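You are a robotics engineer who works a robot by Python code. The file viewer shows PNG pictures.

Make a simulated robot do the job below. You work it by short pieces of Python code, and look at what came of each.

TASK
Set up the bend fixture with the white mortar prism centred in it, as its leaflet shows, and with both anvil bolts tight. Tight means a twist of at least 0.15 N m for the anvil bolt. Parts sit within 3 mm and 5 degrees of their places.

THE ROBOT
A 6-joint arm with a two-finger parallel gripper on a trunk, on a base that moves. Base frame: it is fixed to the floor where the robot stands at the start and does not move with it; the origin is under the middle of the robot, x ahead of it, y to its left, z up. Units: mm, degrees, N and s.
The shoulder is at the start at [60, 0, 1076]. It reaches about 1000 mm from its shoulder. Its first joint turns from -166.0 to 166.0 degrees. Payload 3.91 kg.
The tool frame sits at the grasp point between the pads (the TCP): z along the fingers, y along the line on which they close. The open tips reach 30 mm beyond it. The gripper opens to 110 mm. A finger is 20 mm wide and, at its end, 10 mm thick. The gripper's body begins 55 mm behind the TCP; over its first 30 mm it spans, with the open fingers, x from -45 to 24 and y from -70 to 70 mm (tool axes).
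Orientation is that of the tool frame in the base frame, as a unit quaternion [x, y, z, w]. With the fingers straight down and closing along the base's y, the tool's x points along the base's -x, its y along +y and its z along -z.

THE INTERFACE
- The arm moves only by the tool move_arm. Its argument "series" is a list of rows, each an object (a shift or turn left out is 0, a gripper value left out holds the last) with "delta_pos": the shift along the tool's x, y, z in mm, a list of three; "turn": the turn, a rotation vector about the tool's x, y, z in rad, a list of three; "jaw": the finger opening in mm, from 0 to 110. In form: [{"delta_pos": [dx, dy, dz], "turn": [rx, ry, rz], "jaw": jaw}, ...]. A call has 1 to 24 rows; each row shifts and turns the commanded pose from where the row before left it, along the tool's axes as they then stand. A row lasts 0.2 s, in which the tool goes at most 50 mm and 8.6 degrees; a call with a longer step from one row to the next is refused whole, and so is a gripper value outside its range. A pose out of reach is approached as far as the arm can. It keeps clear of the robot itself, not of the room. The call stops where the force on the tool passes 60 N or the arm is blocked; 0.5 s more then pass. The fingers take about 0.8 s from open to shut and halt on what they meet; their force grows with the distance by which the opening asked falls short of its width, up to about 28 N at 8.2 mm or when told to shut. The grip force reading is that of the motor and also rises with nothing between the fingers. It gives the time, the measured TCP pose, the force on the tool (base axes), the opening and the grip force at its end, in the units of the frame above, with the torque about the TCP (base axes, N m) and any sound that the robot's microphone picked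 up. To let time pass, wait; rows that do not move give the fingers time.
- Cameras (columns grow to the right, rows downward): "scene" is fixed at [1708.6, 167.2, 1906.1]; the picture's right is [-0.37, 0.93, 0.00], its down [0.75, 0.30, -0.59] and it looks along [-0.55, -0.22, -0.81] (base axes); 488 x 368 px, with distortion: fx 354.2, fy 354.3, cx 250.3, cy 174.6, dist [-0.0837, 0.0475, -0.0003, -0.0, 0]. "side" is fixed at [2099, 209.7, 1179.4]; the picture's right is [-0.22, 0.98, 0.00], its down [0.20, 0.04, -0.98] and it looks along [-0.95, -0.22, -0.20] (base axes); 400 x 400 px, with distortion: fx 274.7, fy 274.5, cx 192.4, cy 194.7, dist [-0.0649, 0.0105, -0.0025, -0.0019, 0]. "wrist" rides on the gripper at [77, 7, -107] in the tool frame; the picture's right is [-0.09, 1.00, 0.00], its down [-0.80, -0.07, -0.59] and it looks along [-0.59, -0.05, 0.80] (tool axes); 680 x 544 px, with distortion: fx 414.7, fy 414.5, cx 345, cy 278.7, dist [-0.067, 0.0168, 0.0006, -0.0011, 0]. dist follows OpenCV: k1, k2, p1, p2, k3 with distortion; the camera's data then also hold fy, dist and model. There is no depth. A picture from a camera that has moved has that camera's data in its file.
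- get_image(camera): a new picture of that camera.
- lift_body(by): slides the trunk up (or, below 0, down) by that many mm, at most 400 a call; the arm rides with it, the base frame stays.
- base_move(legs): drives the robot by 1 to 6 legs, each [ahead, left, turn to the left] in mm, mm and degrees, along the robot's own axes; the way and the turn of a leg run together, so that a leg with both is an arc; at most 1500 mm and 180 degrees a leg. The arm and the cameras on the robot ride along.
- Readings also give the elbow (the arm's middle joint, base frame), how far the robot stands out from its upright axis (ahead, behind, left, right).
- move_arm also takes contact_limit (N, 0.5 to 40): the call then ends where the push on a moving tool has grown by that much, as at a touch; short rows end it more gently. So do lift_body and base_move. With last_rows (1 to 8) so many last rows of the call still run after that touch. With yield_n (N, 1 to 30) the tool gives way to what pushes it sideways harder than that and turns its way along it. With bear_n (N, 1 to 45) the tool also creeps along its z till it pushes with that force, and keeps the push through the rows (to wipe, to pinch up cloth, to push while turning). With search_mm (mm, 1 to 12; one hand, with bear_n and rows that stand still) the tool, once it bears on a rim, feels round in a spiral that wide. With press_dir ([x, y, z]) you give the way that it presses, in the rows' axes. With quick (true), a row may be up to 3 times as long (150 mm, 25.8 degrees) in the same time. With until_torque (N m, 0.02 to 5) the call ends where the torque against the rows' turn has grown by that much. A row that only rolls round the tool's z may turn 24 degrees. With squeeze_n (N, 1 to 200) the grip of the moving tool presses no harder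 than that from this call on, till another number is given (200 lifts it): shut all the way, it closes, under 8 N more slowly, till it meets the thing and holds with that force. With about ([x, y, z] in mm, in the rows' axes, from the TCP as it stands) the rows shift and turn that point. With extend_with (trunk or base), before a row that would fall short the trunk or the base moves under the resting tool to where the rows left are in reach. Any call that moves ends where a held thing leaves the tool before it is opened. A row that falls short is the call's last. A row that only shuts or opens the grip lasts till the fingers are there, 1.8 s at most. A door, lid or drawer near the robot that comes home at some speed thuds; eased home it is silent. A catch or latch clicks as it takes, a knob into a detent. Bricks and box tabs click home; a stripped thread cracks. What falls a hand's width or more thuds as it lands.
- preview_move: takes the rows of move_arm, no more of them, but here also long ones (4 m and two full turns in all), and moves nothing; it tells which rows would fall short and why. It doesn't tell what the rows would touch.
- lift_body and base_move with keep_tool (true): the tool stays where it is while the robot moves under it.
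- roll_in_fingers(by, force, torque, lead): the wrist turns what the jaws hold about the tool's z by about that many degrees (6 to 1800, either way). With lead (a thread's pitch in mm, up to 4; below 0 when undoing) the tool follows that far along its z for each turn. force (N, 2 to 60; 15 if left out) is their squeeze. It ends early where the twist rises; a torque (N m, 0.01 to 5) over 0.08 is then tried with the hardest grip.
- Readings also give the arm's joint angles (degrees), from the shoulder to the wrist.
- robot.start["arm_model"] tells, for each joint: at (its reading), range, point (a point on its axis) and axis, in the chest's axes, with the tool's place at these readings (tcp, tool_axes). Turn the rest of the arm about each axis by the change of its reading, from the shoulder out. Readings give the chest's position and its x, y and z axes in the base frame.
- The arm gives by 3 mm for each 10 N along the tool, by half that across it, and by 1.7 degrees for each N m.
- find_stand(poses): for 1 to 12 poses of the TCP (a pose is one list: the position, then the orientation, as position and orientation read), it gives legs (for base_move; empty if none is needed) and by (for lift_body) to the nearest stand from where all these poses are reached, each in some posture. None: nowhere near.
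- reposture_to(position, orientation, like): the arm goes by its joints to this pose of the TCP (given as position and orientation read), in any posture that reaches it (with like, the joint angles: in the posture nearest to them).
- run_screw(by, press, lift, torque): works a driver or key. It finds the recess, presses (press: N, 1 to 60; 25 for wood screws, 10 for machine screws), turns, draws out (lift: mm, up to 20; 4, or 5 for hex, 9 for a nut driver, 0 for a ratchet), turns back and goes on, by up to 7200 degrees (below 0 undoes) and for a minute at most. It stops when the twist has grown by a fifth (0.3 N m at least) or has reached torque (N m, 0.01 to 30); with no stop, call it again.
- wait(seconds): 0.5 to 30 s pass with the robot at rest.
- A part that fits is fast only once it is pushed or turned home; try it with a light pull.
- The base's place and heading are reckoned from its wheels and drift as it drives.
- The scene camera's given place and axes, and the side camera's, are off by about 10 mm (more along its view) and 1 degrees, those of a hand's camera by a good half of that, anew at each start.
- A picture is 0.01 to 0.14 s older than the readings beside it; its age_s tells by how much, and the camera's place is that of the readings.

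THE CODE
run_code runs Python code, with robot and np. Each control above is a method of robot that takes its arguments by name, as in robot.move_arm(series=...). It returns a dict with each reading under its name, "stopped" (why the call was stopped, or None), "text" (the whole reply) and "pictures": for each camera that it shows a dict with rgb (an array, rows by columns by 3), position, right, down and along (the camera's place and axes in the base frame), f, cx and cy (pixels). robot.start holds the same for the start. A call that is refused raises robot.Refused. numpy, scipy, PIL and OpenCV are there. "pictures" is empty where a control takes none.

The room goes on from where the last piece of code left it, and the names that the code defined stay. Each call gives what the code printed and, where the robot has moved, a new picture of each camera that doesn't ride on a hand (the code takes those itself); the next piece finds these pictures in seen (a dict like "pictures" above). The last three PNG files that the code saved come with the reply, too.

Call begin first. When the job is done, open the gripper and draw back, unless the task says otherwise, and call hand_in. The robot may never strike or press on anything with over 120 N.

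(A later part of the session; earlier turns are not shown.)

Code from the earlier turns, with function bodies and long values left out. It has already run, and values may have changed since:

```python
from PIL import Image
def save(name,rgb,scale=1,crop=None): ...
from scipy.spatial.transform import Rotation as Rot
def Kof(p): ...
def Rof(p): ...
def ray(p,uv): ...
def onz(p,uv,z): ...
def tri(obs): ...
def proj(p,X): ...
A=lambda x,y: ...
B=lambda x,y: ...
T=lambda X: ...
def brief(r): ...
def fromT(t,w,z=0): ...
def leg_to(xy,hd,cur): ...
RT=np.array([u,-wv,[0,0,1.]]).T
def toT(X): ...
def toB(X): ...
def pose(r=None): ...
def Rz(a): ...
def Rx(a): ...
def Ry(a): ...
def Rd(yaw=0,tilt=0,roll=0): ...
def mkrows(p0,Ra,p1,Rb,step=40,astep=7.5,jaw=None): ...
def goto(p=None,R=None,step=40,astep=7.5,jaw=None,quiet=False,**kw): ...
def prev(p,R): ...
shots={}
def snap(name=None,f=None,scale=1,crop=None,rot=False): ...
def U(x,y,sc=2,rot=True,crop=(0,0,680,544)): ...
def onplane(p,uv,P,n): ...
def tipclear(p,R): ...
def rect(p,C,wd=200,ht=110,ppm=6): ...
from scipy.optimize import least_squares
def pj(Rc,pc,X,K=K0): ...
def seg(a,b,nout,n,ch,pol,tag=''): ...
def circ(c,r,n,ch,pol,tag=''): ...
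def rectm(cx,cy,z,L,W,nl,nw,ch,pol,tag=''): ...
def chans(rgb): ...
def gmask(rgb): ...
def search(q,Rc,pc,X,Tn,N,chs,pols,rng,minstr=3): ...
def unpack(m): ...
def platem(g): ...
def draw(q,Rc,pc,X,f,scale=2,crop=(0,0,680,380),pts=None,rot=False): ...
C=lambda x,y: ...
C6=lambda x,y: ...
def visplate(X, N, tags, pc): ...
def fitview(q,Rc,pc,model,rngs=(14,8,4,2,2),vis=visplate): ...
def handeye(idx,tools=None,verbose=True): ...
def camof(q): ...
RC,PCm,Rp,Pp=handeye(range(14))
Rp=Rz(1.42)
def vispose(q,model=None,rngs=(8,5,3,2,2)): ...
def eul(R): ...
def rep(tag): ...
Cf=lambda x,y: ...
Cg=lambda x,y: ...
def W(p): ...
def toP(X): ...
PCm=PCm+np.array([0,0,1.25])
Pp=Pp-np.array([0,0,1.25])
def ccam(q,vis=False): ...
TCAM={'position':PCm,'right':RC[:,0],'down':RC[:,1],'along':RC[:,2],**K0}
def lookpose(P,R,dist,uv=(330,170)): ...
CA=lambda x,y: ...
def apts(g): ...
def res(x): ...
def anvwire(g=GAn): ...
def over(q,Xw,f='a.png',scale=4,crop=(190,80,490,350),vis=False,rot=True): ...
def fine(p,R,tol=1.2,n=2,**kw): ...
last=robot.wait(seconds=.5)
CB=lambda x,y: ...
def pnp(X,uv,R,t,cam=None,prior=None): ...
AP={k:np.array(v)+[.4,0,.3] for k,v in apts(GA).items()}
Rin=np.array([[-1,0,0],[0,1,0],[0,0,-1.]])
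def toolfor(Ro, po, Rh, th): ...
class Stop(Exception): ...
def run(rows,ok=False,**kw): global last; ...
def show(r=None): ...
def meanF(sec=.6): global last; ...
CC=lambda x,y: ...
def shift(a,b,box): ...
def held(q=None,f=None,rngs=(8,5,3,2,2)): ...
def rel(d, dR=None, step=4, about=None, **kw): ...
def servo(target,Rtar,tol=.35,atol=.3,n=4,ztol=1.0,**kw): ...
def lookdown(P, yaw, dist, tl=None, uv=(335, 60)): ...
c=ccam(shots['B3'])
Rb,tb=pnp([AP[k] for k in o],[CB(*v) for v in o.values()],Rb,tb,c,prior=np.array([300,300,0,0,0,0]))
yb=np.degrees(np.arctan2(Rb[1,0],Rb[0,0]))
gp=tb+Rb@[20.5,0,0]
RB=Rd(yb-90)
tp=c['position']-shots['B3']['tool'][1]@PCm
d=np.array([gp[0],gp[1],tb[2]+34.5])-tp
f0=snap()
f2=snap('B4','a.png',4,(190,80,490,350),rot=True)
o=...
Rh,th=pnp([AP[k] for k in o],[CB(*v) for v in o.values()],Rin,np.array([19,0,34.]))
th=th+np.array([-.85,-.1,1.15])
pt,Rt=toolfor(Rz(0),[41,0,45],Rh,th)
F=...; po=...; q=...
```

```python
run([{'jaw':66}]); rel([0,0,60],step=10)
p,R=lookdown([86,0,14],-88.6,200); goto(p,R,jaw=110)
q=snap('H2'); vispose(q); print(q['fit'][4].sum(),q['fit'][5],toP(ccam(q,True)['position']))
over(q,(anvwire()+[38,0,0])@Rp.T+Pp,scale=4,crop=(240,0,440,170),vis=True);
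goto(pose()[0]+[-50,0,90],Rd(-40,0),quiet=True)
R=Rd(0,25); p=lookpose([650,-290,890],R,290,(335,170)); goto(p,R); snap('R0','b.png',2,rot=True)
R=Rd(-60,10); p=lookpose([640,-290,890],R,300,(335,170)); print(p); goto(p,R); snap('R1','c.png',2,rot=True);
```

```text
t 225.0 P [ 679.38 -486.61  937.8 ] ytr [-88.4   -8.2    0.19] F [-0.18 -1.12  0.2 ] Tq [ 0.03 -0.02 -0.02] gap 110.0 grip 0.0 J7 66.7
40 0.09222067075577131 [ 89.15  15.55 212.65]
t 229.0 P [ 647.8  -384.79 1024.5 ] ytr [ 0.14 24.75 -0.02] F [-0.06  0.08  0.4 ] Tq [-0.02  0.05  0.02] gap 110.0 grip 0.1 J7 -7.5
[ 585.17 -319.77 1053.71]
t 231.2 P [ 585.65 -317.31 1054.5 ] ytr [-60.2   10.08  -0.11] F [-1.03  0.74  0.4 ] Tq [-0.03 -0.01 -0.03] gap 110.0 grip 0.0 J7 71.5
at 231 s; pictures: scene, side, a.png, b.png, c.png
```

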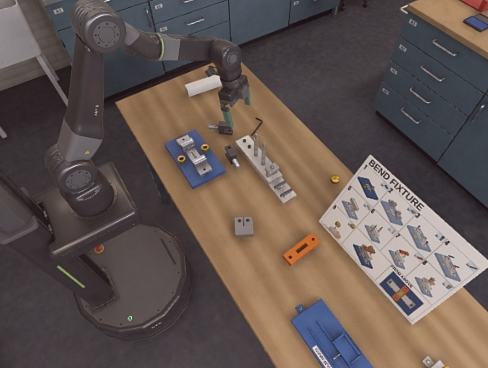

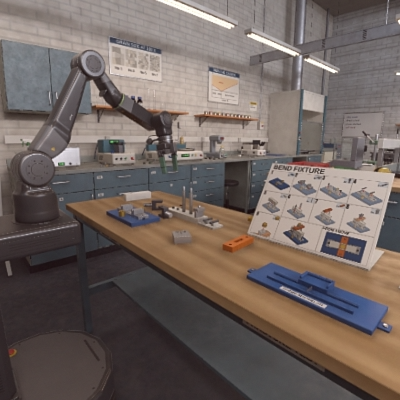

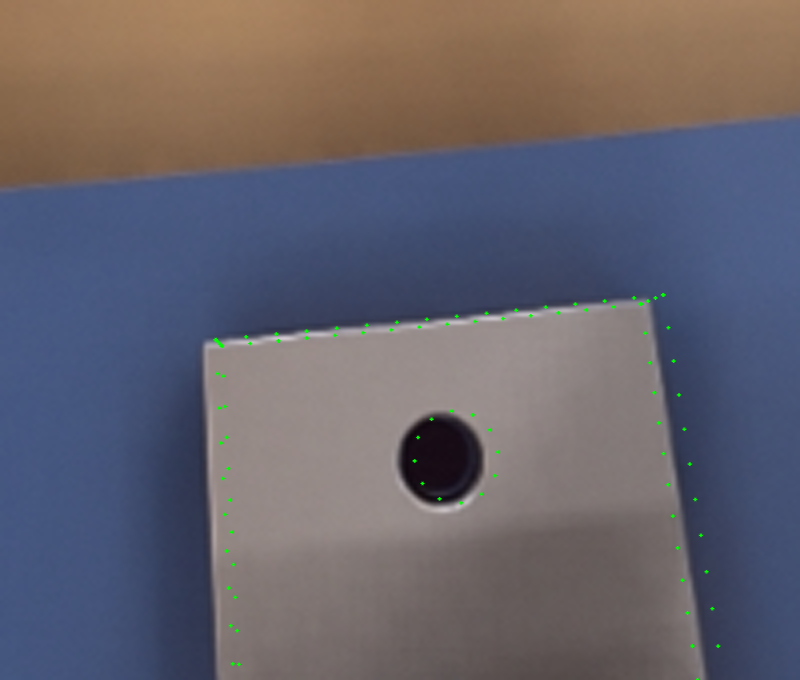

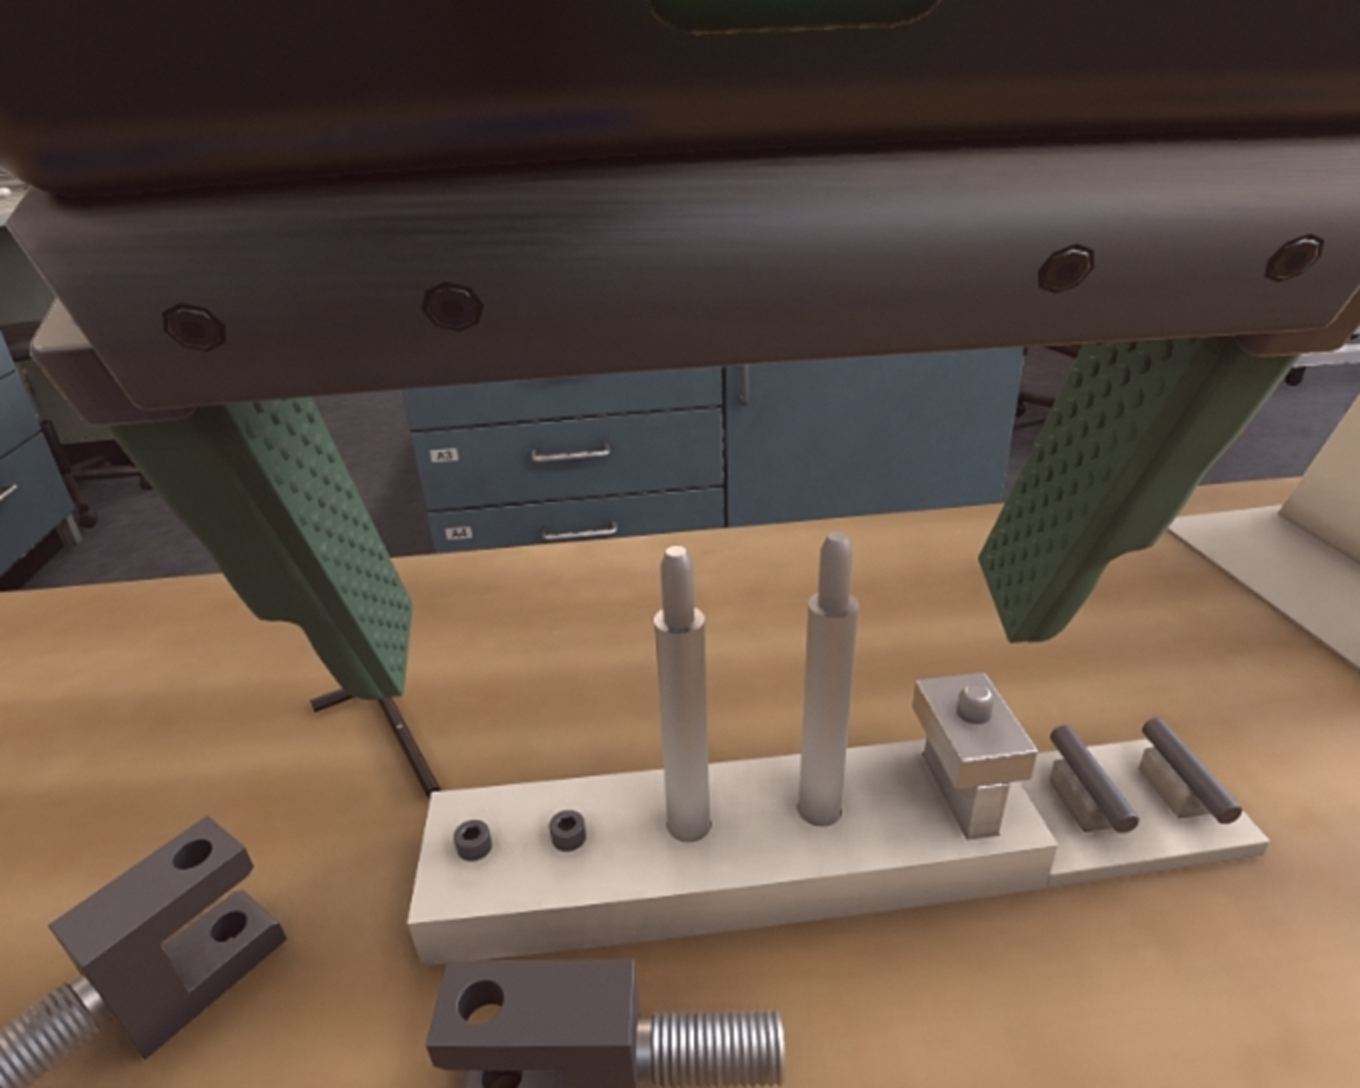

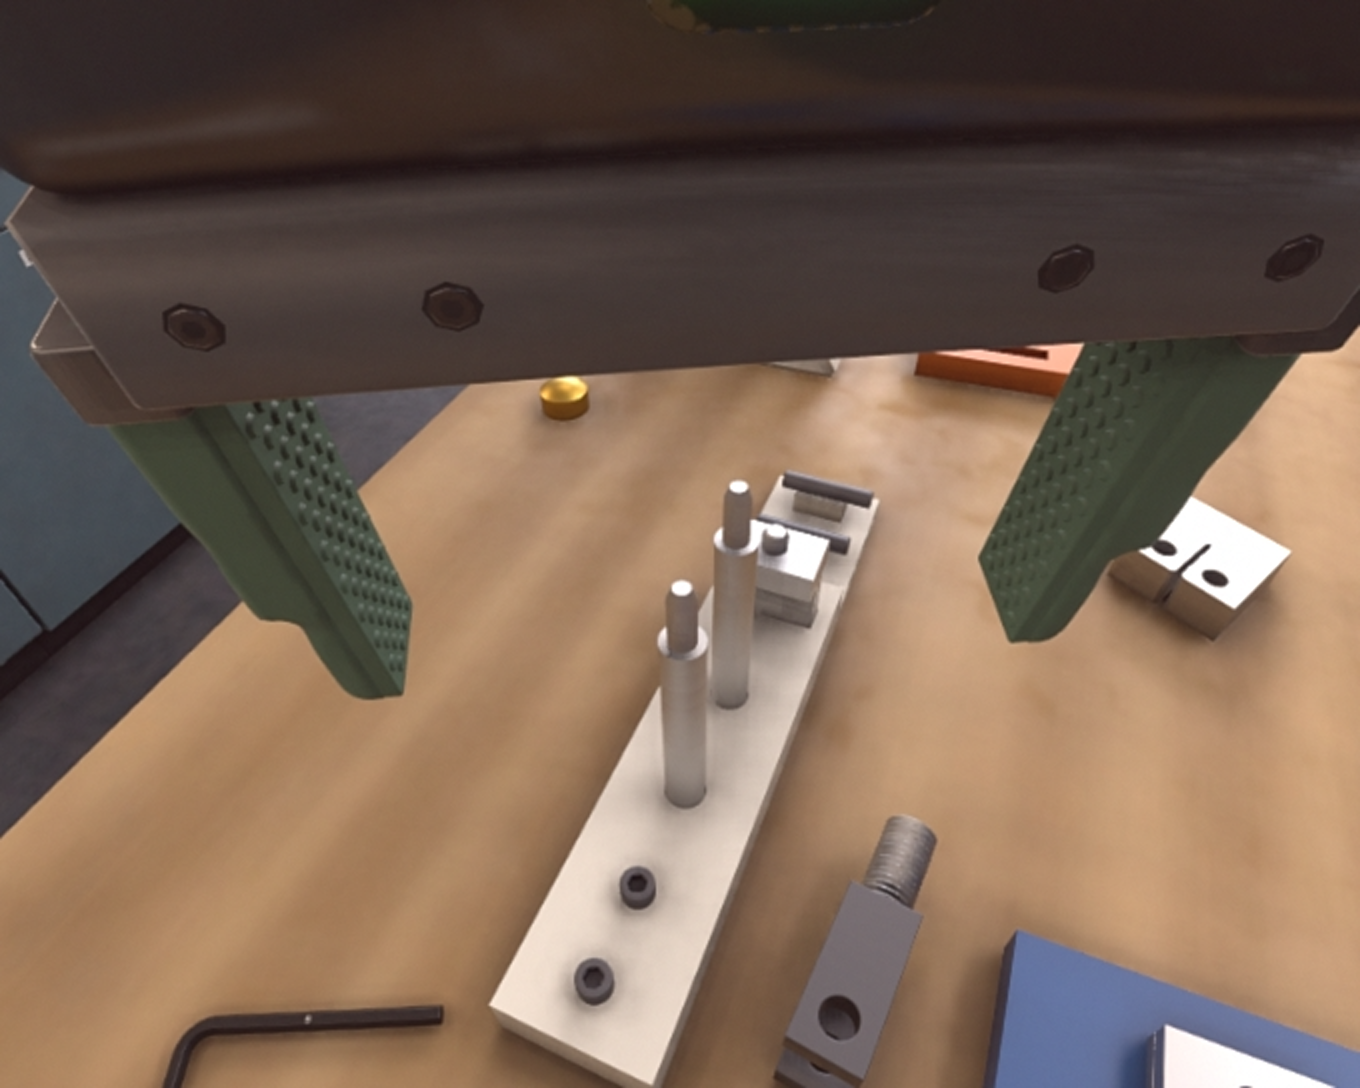

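```python
c0_,c1_=ccam(shots['R0']),ccam(shots['R1'])
RK={}
for n,a,b in [('bolt1',(472,833),(594,977)),('bolt2',(567,823),(637,883)),('post1top',(676,551),(682,588)),('post2top',(836,538),(738,487)),('post1sh',(679,618),(683,641)),('post2sh',(833,603),(736,541)),('nosepin',(975,693),(775,532)),('rackBL',(432,793),(490,1005)),('rackFL',(408,921),(655,1087)),('r2 near',(1231,813),(869,497)),('r2 far',(1150,725),(785,480)),('r1 near',(1127,822),(846,545)),('noseFL',(959,761),(818,578)),('noseFR',(1036,751),(828,538))]:
    X,e=tri([(c0_,U(*a)),(c1_,U(*b))]); RK[n]=X; print(n,X,np.round(e,2))
print('cap',onz(c1_,U(564,392),836))
```

```text
bolt1 [ 568.45 -286.22  852.5 ] [0.42 0.42]
bolt2 [ 603.1  -285.11  852.35] [0.43 0.43]
post1top [ 648.02 -284.28  963.23] [0.28 0.28]
post2top [ 697.56 -282.79  962.68] [0.59 0.59]
post1sh [ 647.86 -284.33  938.66] [0.23 0.23]
post2sh [ 697.49 -282.89  938.2 ] [0.02 0.02]
nosepin [ 751.68 -281.47  893.82] [0.58 0.58]
rackBL [ 547.62 -257.06  844.86] [0.55 0.55]
rackFL [ 549.22 -317.3   846.54] [0.09 0.09]
r2 near [ 848.79 -304.96  843.56] [0.87 0.87]
r2 far [ 843.81 -258.17  845.09] [0.13 0.13]
r1 near [ 808.15 -303.58  843.51] [0.46 0.46]
noseFL [ 737.52 -306.11  887.72] [1.27 1.27]
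noseFR [ 766.59 -302.05  884.08] [1.06 1.06]
cap [883.52 -91.65 836.  ]
at 231 s; pictures: none, as the robot has not moved
```

```python
RBo=Rd(-88.6)
goto([560,-286,960],RBo,jaw=30); goto([568.4,-286.2,900],RBo,step=12,contact_limit=4)
def cyl(c,r,h,n=16):
    return np.array([np.array(c)+[r*np.cos(a),r*np.sin(a),z] for z in h for a in np.arange(n)*2*np.pi/n])
q=snap('K0'); over(q,cyl(RK['bolt1'],6.5,[0,-8]),scale=6,crop=(240,110,440,290));
```

```text
t 232.7 P [ 559.16 -288.72  959.2 ] ytr [-88.57   0.01   0.26] F [-0.09 -0.56 -0.2 ] Tq [ 0.03 -0.03  0.  ] gap 29.8 grip 0.0 J7 94.2
t 235.5 P [ 568.01 -286.63  901.3 ] ytr [-88.57  -0.26  -0.25] F [-1.19 -0.74 -0.5 ] Tq [0.02 0.   0.  ] gap 29.8 grip 0.1 J7 92.8
at 235 s; pictures: scene, side, a.png
```

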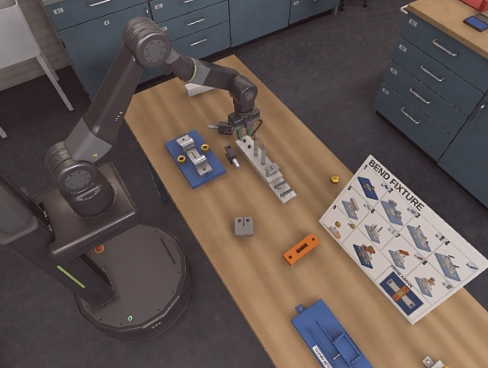

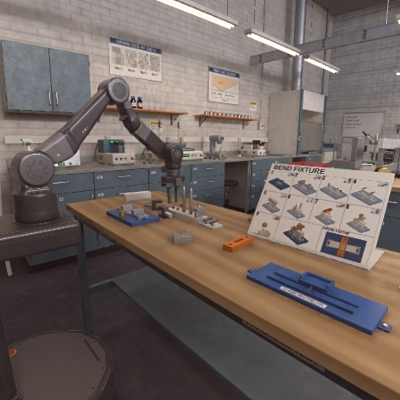

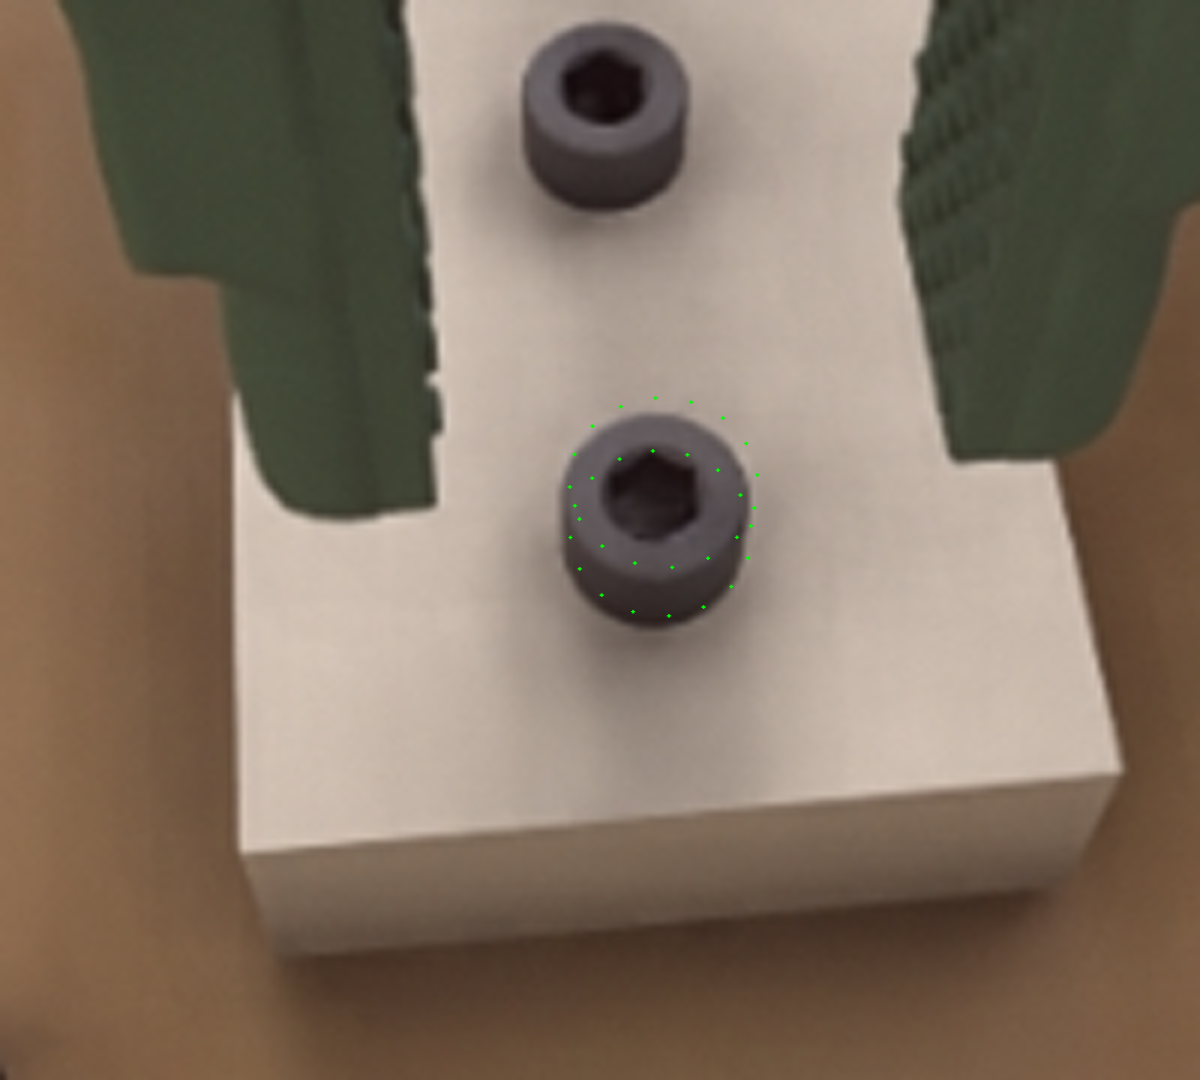

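```python
CK=lambda x,y:U(x,y,6,True,(240,110,440,290))
c=ccam(q); X=onz(c,CK(655,496),852.4); tp=c['position']-q['tool'][1]@PCm; print(X,tp,onz(c,CK(606,86),852.4))
d=X-tp; d[2]=-18
goto(pose()[0]+d,RBo,step=4,contact_limit=3)
r=rel([0,0,-12],step=1.2,contact_limit=2,ok=True); show(); print(meanF())
q=snap('K1'); print(onplane(TCAM,CK(655,496),np.array([0,0,22]),np.array([0,0,1.])))
draw(q,RC,PCm,cyl([0,0,22],6.5,[0,8]),'a.png',6,(240,130,440,310),rot=True);
```

```text
[ 567.36 -285.57  852.4 ] [ 567.82 -286.31  901.04] [ 602.34 -284.86  852.4 ]
t 236.9 P [ 568.25 -284.23  884.3 ] ytr [-88.57   0.     0.  ] F [-0.08 -0.06  0.2 ] Tq [0.   0.01 0.  ] gap 29.8 grip 0.1 J7 93.2
t 239.3 P [ 569.08 -284.87  874.7 ] ytr [-88.57   0.     0.  ] F [ 0.12 -0.16  0.3 ] Tq [0. 0. 0.] gap 29.8 grip 0.1 J7 93.2
   >> ["stopped in row 10: the force on the tool changed by as much as was asked; the commanded pose now lies on the row's line, as far along as the tool got"]
[-0.1  -0.51 -0.07]
[13.45  2.93 22.  ]
at 240 s; pictures: scene, side, a.png
```

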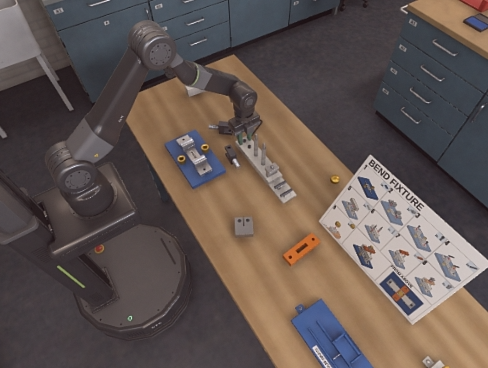

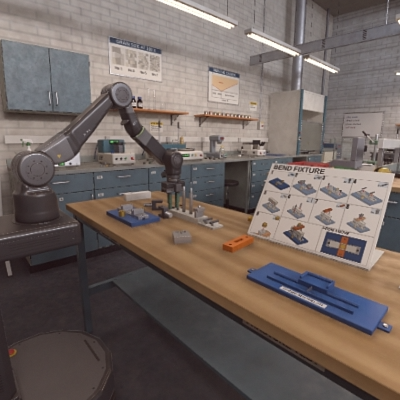

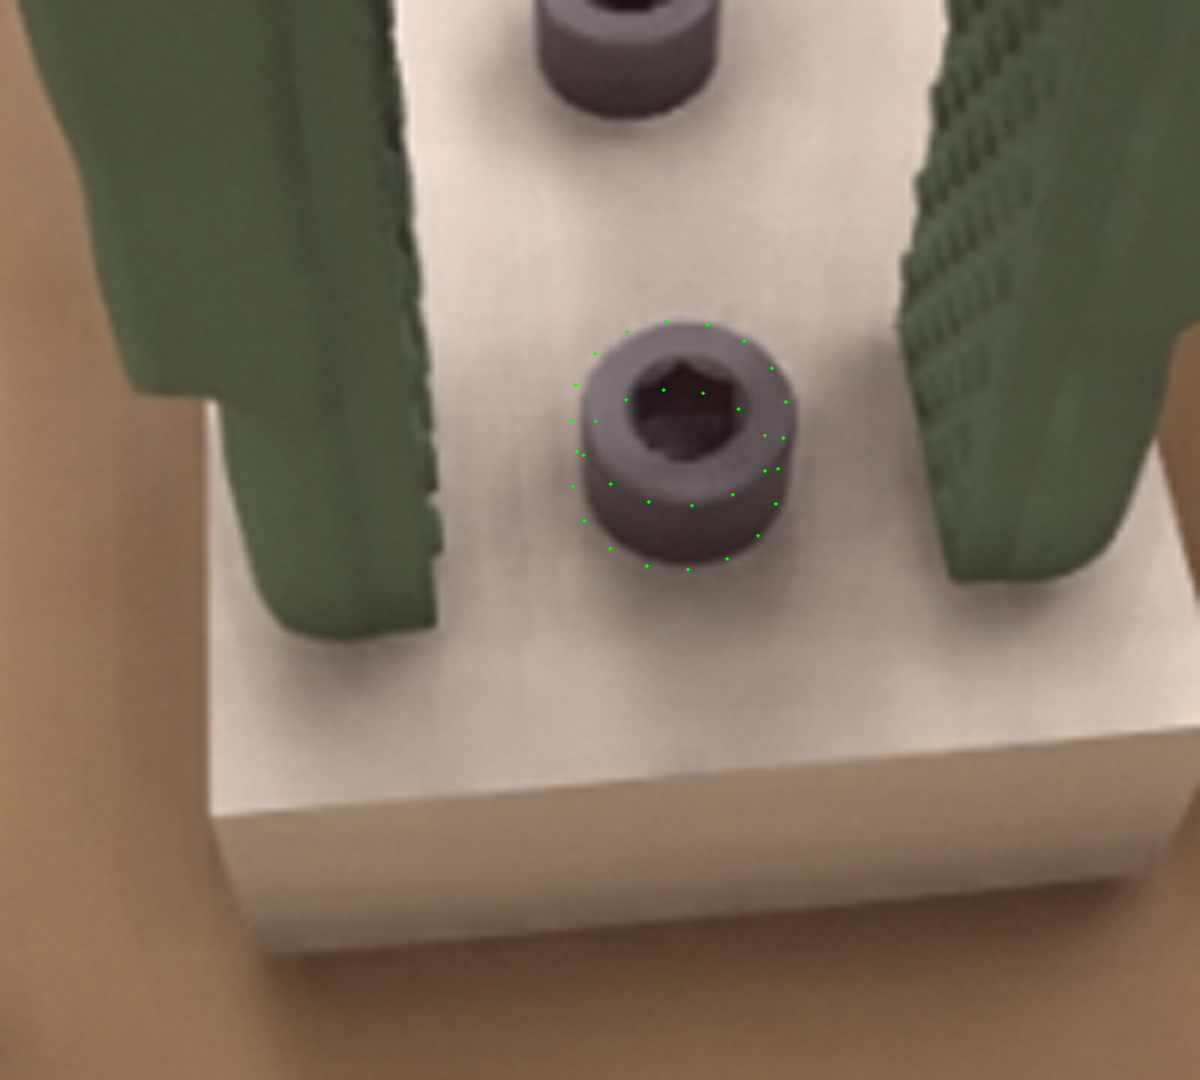

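```python
run([{'delta_pos':[0,-.5,-.6]}]); run([{'jaw':0}]); run([{},{}]); show()
rel([0,0,8],step=2,contact_limit=8); print(meanF())
rel([0,0,27],step=3,contact_limit=8); print(meanF()); show()
q=snap('K2'); draw(q,RC,PCm,cyl([0,0,22.6],6.5,[0,8]),'a.png',7,(260,130,420,290),rot=True);
```

```text
t 241.7 P [ 568.44 -284.83  874.7 ] ytr [-88.57   0.     0.  ] F [ 0.23 -0.32  1.  ] Tq [-0.03 -0.04  0.02] gap 11.8 grip 28.0 J7 93.1
   >> ['mean force: [0.83, -0.4, 0.13]']
[-0.24 -1.44  0.11]
[ 0.22  0.02 -0.16]
t 246.3 P [ 568.61 -284.72  909.5 ] ytr [-88.42   0.15   0.05] F [ 0.14 -0.02 -0.3 ] Tq [ 0.02 -0.01 -0.02] gap 11.8 grip 28.0 J7 93.2
   >> ['mean force: [0.11, 0.19, -0.16]']
at 246 s; pictures: scene, side, a.png
```

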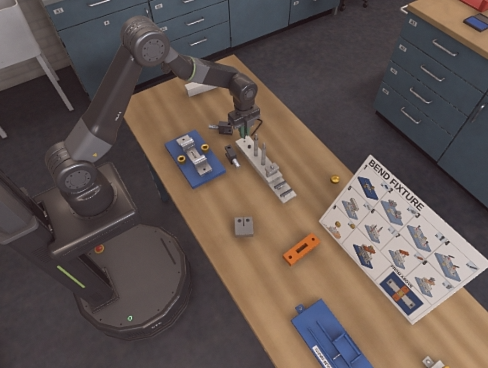

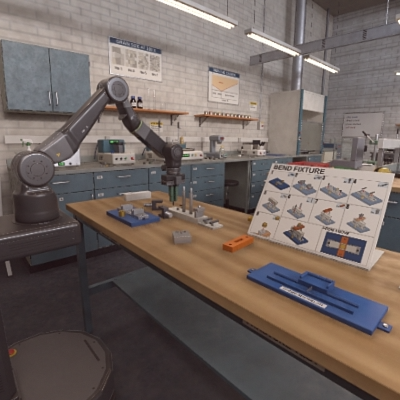

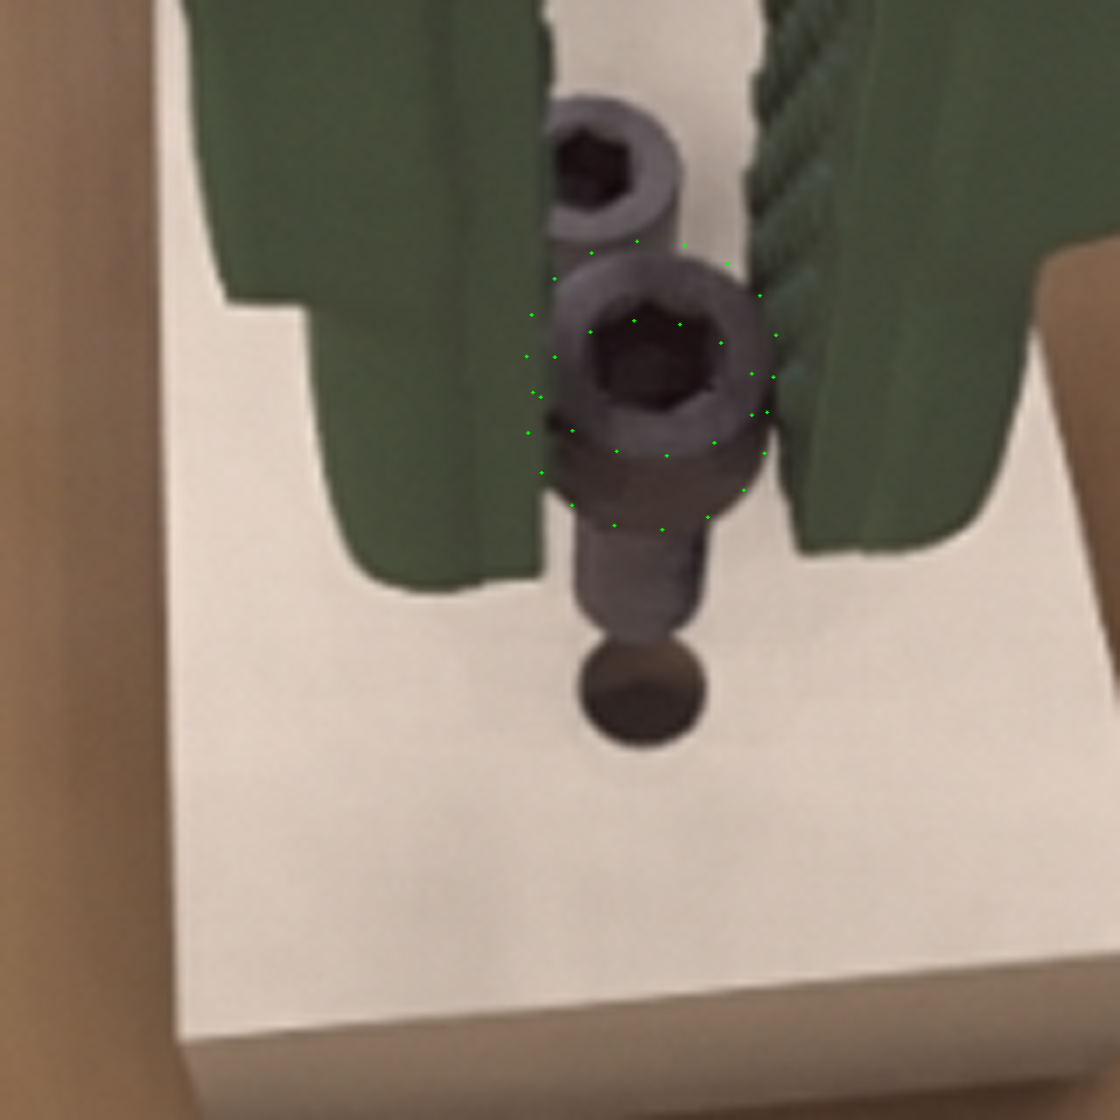

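```python
CL=lambda x,y:U(x,y,7,True,(260,130,420,290))
def toCL(uv,sc=7,crop=(260,130,420,290)):
    uv=np.atleast_2d(uv); return np.stack([((crop[2]-1-uv[:,0])+.5)*sc-.5,((crop[3]-1-uv[:,1])+.5)*sc-.5],1)
hb=onplane(TCAM,CL(655,354),np.array([0,0,22.6]),np.array([0,0,1.])); print(hb)
for L in (16,18,20,22,25):
    P=toCL(pj(RC,PCm,cyl([hb[0],hb[1],30.6+L],3.9,[0],64))); print(L,P[:,0].min(),P[:,0].max(),P[:,1].max())
def fitview(q,Rc,pc,model,rngs=(14,8,4,2,2),vis=visplate,prior=True):
    X,Tn,N,chs,pols,tags=unpack(model); Rc0=Rc.copy(); pc0=pc.copy()
    for rng in rngs:
        obs,n,ok=search(q,Rc,pc,X,Tn,N,chs,pols,rng); ok&=vis(X,N,tags,pc); fs=max(.3,rng/5)
        def res(x):
            Rn=Rot.from_rotvec(x[:3]).as_matrix()@Rc
            e=((pj(Rn,pc+x[3:],X[ok])-obs[ok])*n[ok]).sum(1); e=np.sign(e)*fs*np.sqrt(np.log1p((e/fs)**2))
            return np.r_[e,np.degrees(Rot.from_matrix(Rn@Rc0.T).as_rotvec())/[.1,.1,.2]*.3,(pc+x[3:]-pc0)/1.2*.3]
        sol=least_squares(res,np.zeros(6),x_scale=[.004]*3+[1]*3)
        Rc=Rot.from_rotvec(sol.x[:3]).as_matrix()@Rc; pc=pc+sol.x[3:]
    return Rc,pc,obs,n,ok,np.median(np.abs(sol.fun[:-6]))
def platem(g,holes=False):
    L,W_,hx,hr,by,bz,br,lz,lL,lW=g
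    return rectm(0,0,0,L,W_,30,20,'B',-1,'plate')+circ([0,by,bz],br,24,'Y',-1,'bush')+circ([0,-by,bz],br,24,'Y',-1,'bush')+rectm(0,0,lz,lL,lW,10,4,'g',-1,'label')
for nme,sg in (('H1',-1),('H2',1)):
    vispose(shots[nme]); c=ccam(shots[nme],True); print(toP(c['position']))
print(toP(onz(ccam(shots['H1'],True),U(623,657,6,True,(240,0,440,170)),Pp[2]+14)),toP(onz(ccam(shots['H2'],True),U(441,459,4,True,(240,0,440,170)),Pp[2]+14)))
```

```text
[ 0.53 -0.14 22.6 ]
16 577.4479509502468 711.004626062263 627.0724814482533
18 577.2947859681158 709.5780434783594 642.1626287720148
20 577.1444908154037 708.1779052109473 656.9615076527587
22 576.9969877023304 706.8034990813353 671.4773272750415
25 576.7808046049377 704.7886403802752 692.7375437067174
[-86.63  -3.9  215.06]
[ 88.25   6.68 213.43]
[-85.74   0.43  14.  ] [85.74  0.21 14.  ]
at 246 s; pictures: none, as the robot has not moved
```

```python
Rh=np.eye(3); th=np.array([.5,-.15,50.6])
Rbolt=Rp.T@Rd(-88.58)
pt,Rt=toolfor(Rbolt,[-85.85,.2,50],Rh,th); print(pt)
goto([560,-300,pt[2]+5],Rt,step=12,quiet=True); goto(pt,Rt,step=18); held()
rel([0,0,-24],step=5,contact_limit=3)
q,po,Ro=servo([-85.85,.2,18],Rbolt,n=4,tol=.3,atol=.5)
shots['K3']=q; over(q,np.r_[cyl(W([-85.75,.4,14]),4.5,[0]),cyl(W(po),4,[0,20])],scale=7,crop=(260,130,420,290),vis=True);
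```

```text
[ 443.5  -488.08  941.46]
t 250.6 P [ 444.84 -487.95  942.  ] ytr [-88.57  -0.46   0.11] F [-0.87  0.36  0.1 ] Tq [-0.02  0.02  0.01] gap 11.8 grip 28.1 J7 112.7
  held at [-85.71  -0.57  51.08] [   0.18   -0.03 -179.62] n 61 res 0.10 vis-read [-0.85 -0.86  0.53]
  held at [-86.15  -1.62  27.54] [   0.15   -0.04 -179.65] n 59 res 0.07 vis-read [-0.82 -0.85  1.09]
  held at [-86.65   0.22  17.59] [  0.16   0.07 179.58] n 65 res 0.05 vis-read [-1.08 -0.15  0.55]
  held at [-84.65   0.06  18.07] [  0.16   0.27 179.97] n 64 res 0.04 vis-read [-1.93 -1.27 -0.07]
  held at [-85.88   0.68  17.46] [  -0.38   -0.21 -179.69] n 62 res 0.06 vis-read [ 0.22  1.25 -0.49]
  held at [-86.12   0.8   18.09] [  0.07   0.1  179.97] n 65 res 0.04 vis-read [-0.13  0.49 -0.25]
at 255 s; pictures: scene, side, a.png
```

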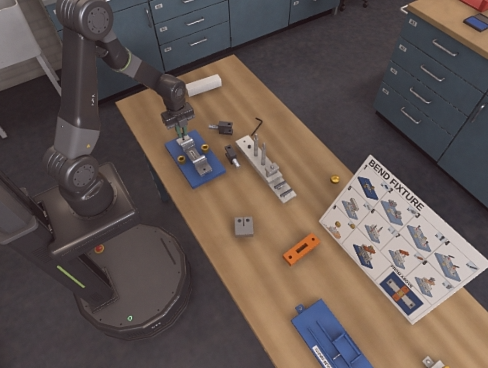

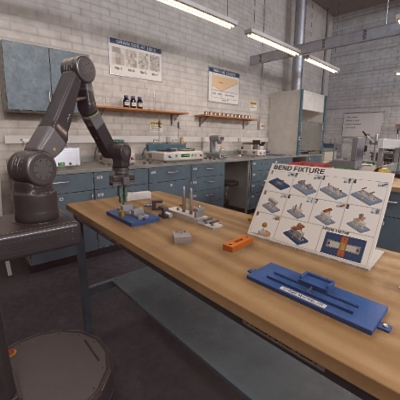

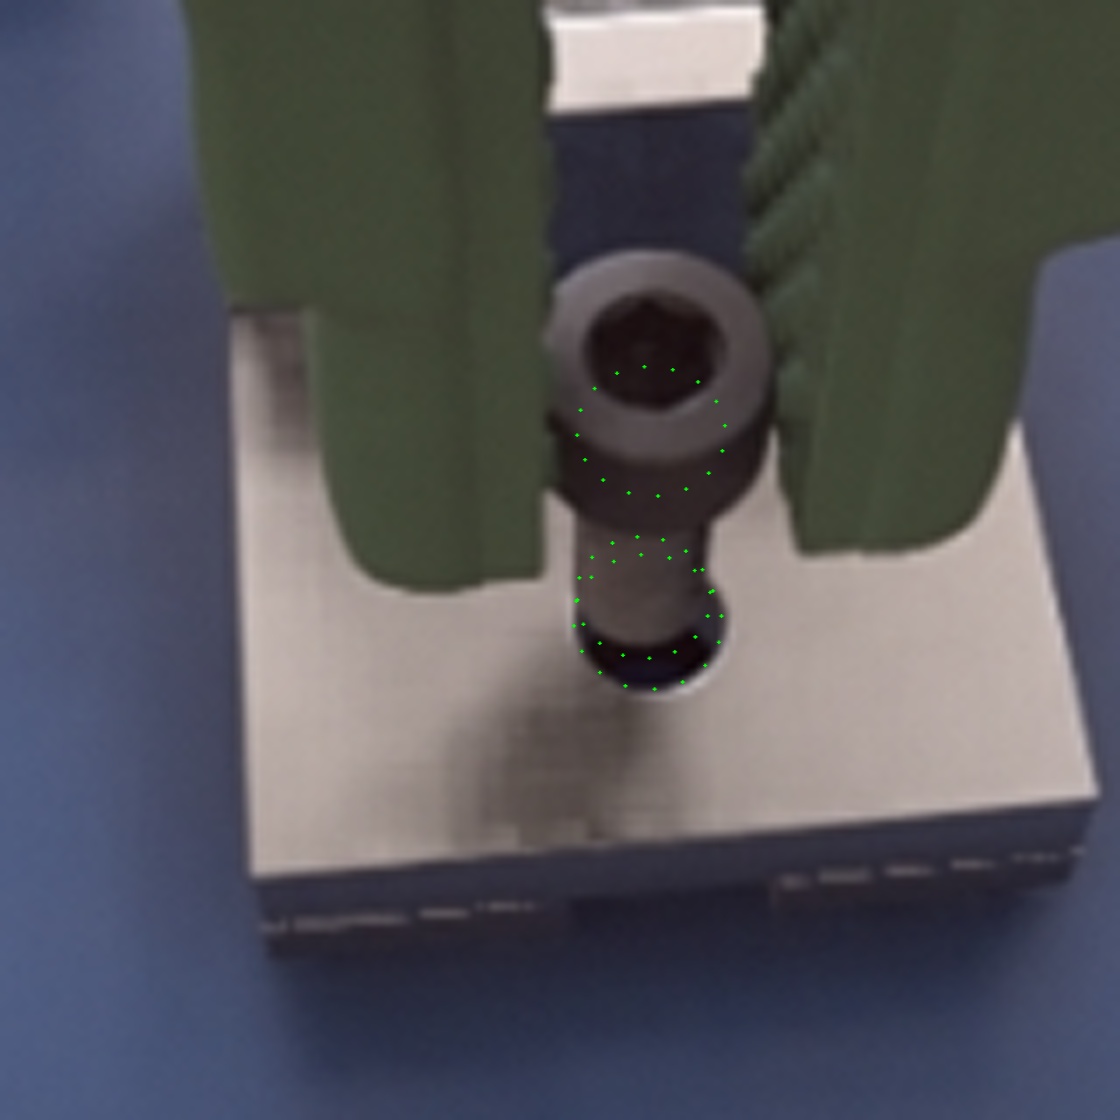

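```python
def held(q=None,f=None,rngs=(8,5,3,2,2),quiet=False):
    q=q or snap(None,f,2,rot=True); vp,vR=vispose(q,rngs=rngs); po=toP(vp+vR@th); Ro=Rp.T@vR@Rh
    if not quiet: print('  held at',po,'tool',eul(Rp.T@vR),'n',q['fit'][4].sum(),'res %.2f'%q['fit'][5],'F',RT.T@np.array(last['contact_force']))
    return q,po,Ro
def descend(xy,zs,gain=.7,lim=2.5,step=1.0):
    for z in zs:
        q,po,Ro=held(); e=np.r_[(np.array(xy)-po[:2])*gain,z-po[2]]
        r=rel(e,step=step,contact_limit=lim,ok=True)
        if r['stopped']: print('touch:',r['stopped'][:60]); break
    F=meanF(); print('F',F); return held()
q,po,Ro=descend([-85.85,.25],[16.5,15,13,10,6,2,-2])
over(q,np.r_[cyl(W([-85.75,.4,14]),4.5,[0]),cyl(W(po+[0,0,28]),6.5,[0])],scale=7,crop=(260,130,420,290),vis=True);
```

```text
held at [-86.12   0.8   18.1 ] tool [-89.93   0.03   0.1 ] n 65 res 0.04 F [-0.37 -0.51 -0.6 ]
  held at [-85.63   0.1   16.52] tool [-89.86   0.08   0.13] n 65 res 0.05 F [ 0.24  0.18 -0.4 ]
  held at [-85.71   0.17  14.67] tool [-89.87   0.07   0.13] n 62 res 0.05 F [ 0.76 -0.19 -0.9 ]
  held at [-86.     0.79  13.64] tool [-89.83   0.02   0.24] n 60 res 0.06 F [-0.01 -0.5  -0.4 ]
  held at [-85.34   0.45  11.11] tool [-89.88  -0.02   0.05] n 55 res 0.04 F [-0.28  0.04 -0.4 ]
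  held at [-86.47  -0.7    4.38] tool [-89.87  -0.02   0.06] n 51 res 0.05 F [ 1.56 -1.47  0.  ]
  held at [-86.44   0.18   2.37] tool [-89.87  -0.03   0.07] n 49 res 0.06 F [ 0.21 -0.46 -0.1 ]
touch: stopped in row 5: the force on the tool changed by as much a
F [-1.77 -1.18 -1.14]
  held at [-85.66  -0.13  -1.05] tool [-89.86   0.    -0.  ] n 48 res 0.03 F [-2.52 -0.96 -0.4 ]
at 263 s; pictures: scene, side, a.png
```

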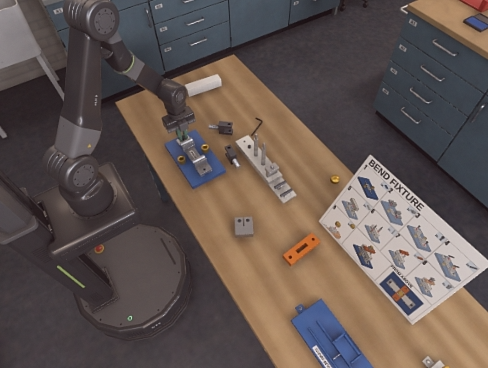

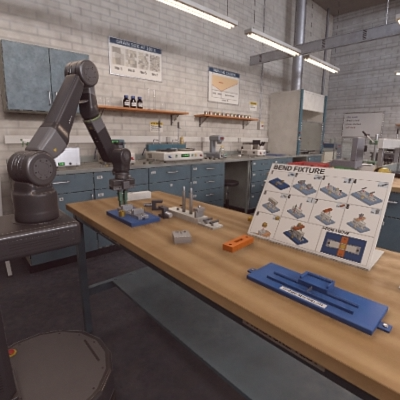

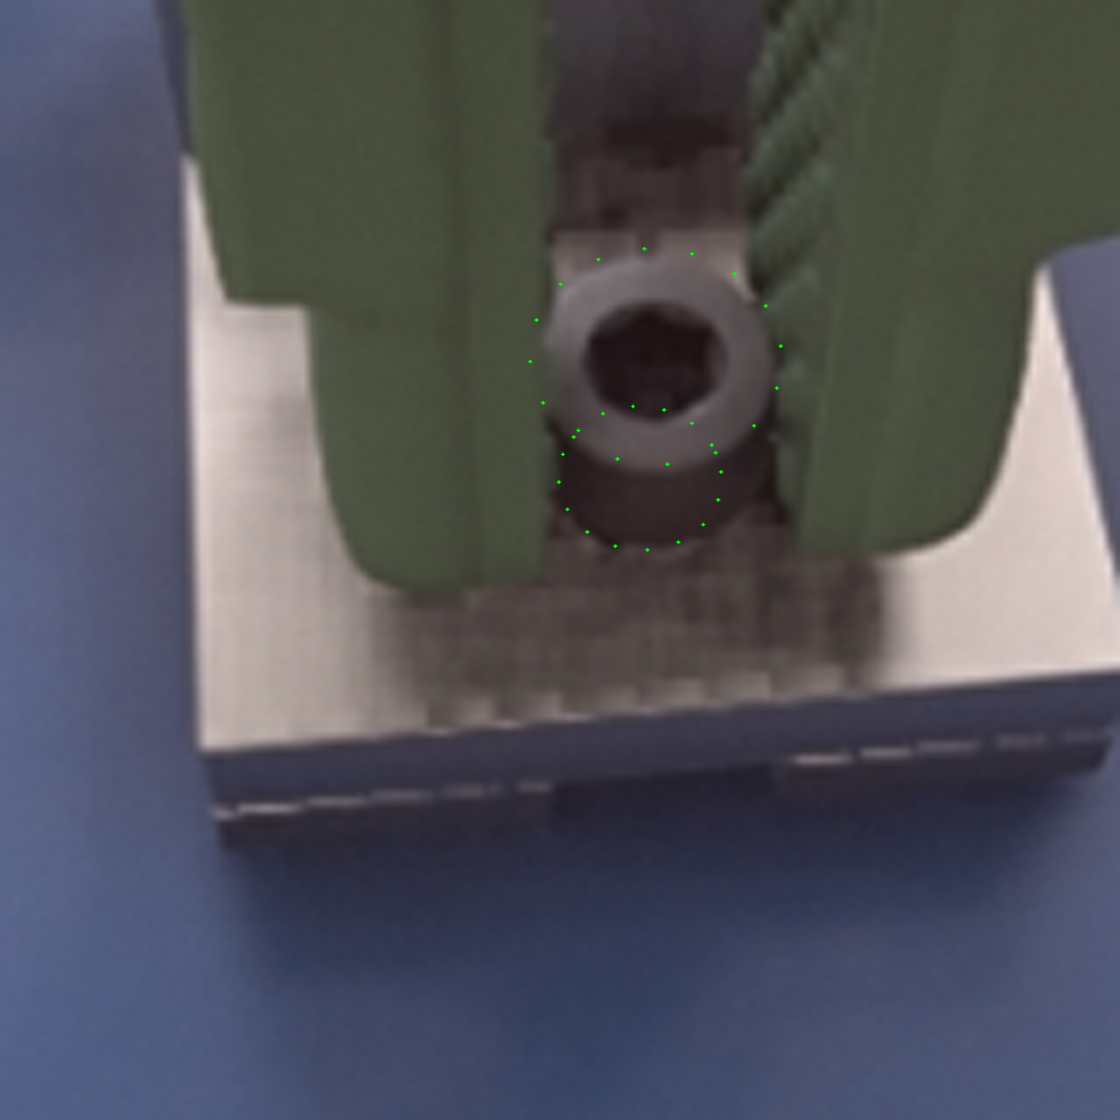

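```python
rel([-.6,-.1,-1.2],step=.6); print(meanF()); held()
rel([0,0,-1.0],step=.5); print(meanF()); q,po,Ro=held()
over(q,np.r_[cyl(W([-86,0,14]),4.5,[0]),cyl(W([-86,0,po[2]+28]),6.5,[0])],scale=7,crop=(260,130,420,290),vis=True); print(last['text'])
```

```text
[2.81 0.67 1.86]
  held at [-85.6   -0.05  -1.03] tool [-89.91   0.22   0.14] n 49 res 0.04 F [2.87 0.47 1.5 ]
[3.55 0.3  4.49]
  held at [-85.6    0.01  -1.08] tool [-89.88   0.21   0.15] n 48 res 0.04 F [2.74 0.13 4.2 ]
time: 265.4
position: [948.8, -414.7, 890.3]
orientation: [-0.466, 0.885, 0.002, 0.001]
contact_force: [1.5, 2.3, 4.2]
mean force: [1.84, 3.05, 4.49]
wrist_torque: [0.08, -0.07, -0.02]
finger_gap: 11.8
grasp_force: 28.5
joint angles: [-23.2, 41.7, 0.0, 107.1, -0.4, 31.1, 113.9]
elbow: [1079.6, -505.2, 1431.0]
trunk travel left (down, up): [-491.0, 49.0]
robot x, y, heading: [1373.9, -589.1, 145.9]
stands out: [504.0, 280.0, 280.0, 280.0]
chest position: [1372.7, -587.2, 1075.7]
chest axes: [[-0.8283, 0.5602, -0.0008], [-0.5602, -0.8283, -0.0002], [-0.0007, 0.0003, 1.0]]
at 265 s; pictures: scene, side, a.png
```

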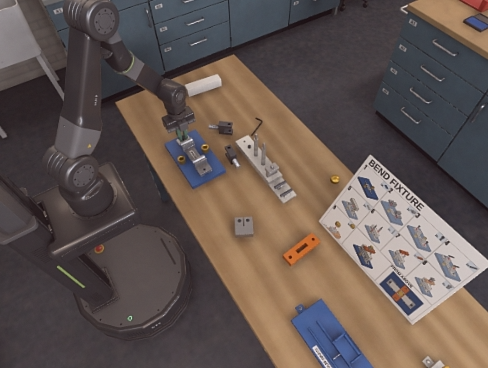

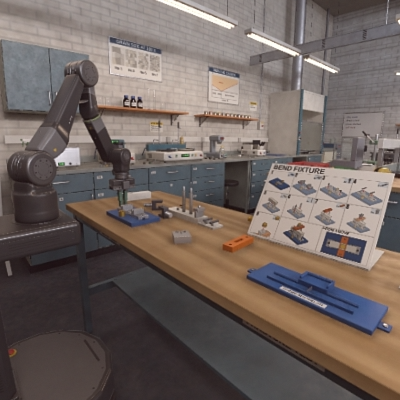

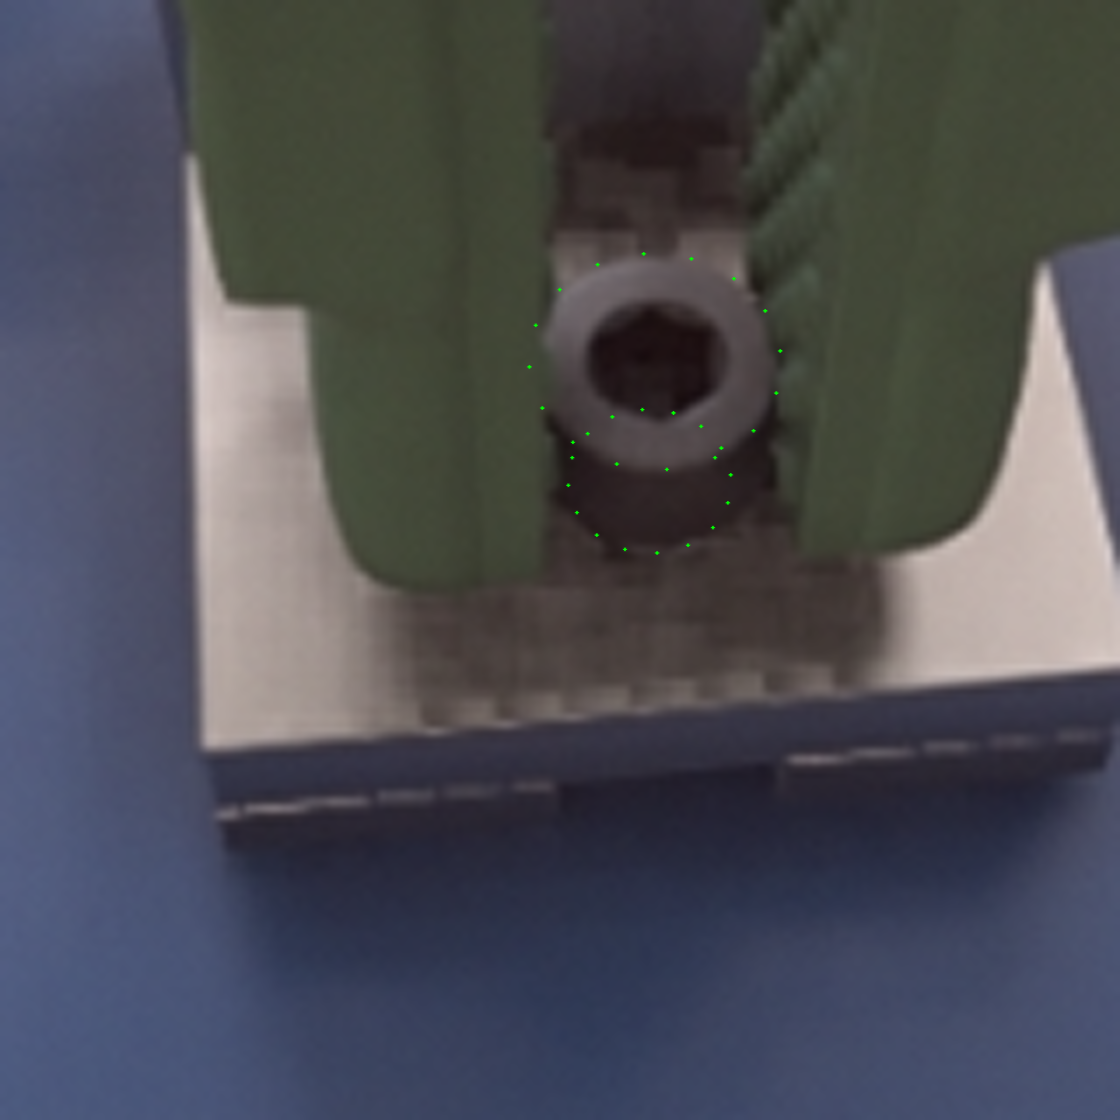

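```python
run([{'jaw':21}]); th=np.array([0,0,30.])
def centre(target,tol=.25,n=5,gain=.7,ztol=.5):
    for i in range(n+1):
        q,po,Ro=held(); e=np.array(target)-po
        if (np.linalg.norm(e[:2])<tol and abs(e[2])<ztol) or i==n: break
        rel(e*(gain if np.linalg.norm(e)<3 else 1),step=2,contact_limit=4)
    return q,po,Ro
q,po,Ro=centre([-86,0,20.3]); qa=q
r=robot.roll_in_fingers(by=180,force=15,torque=0.06,lead=1.25); last=r; print(r['text'])
q,po,Ro=held()
im=[over(x,np.r_[cyl(W([-86,0,27]),6.5,[0])],None,scale=5,crop=(270,150,410,290),vis=True) for x in (qa,q)]; Image.fromarray(np.hstack(im)).save('a.png')
```

```text
held at [-85.67   0.74  19.36] tool [-89.85   0.18  -0.07] n 48 res 0.04 F [ 0.29 -0.41  0.1 ]
  held at [-85.74   0.25  17.96] tool [-89.87   0.18  -0.05] n 48 res 0.05 F [-0.13 -0.34  0.1 ]
  held at [-86.83  -0.19  19.62] tool [-89.88   0.16  -0.07] n 49 res 0.04 F [0.91 0.28 0.6 ]
  held at [-85.45  -0.64  20.71] tool [-89.87   0.16  -0.08] n 48 res 0.05 F [-1.09  0.32  1.  ]
  held at [-85.6    0.38  20.48] tool [-89.88   0.17  -0.09] n 48 res 0.05 F [-0.03  0.72  0.6 ]
  held at [-85.71   0.46  20.35] tool [-89.87   0.16  -0.1 ] n 47 res 0.05 F [-0.88 -0.14  0.1 ]
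time: 284.3
position: [948.6, -417.4, 890.3]
orientation: [-0.463, 0.886, -0.001, 0.0]
contact_force: [-0.1, 0.9, -0.5]
mean force: [-0.21, 0.47, -0.17]
wrist_torque: [-0.01, 0.02, -0.01]
finger_gap: 19.9
grasp_force: 0.0
joint angles: [-23.3, 41.6, 0.0, 107.0, 0.1, 31.4, 113.9]
elbow: [1081.7, -507.3, 1428.7]
trunk travel left (down, up): [-491.0, 49.0]
robot x, y, heading: [1373.9, -589.1, 145.9]
stands out: [504.0, 280.0, 280.0, 280.0]
chest position: [1372.3, -587.4, 1075.7]
chest axes: [[-0.8284, 0.5602, -0.001], [-0.5602, -0.8284, -0.0005], [-0.0011, 0.0001, 1.0]]
fingers rolled: 180.0
strokes: 2
  held at [-86.95  -0.59  20.41] tool [-90.33   0.    -0.09] n 46 res 0.03 F [ 0.67  0.61 -0.5 ]
at 284 s; pictures: scene, side, a.png
```

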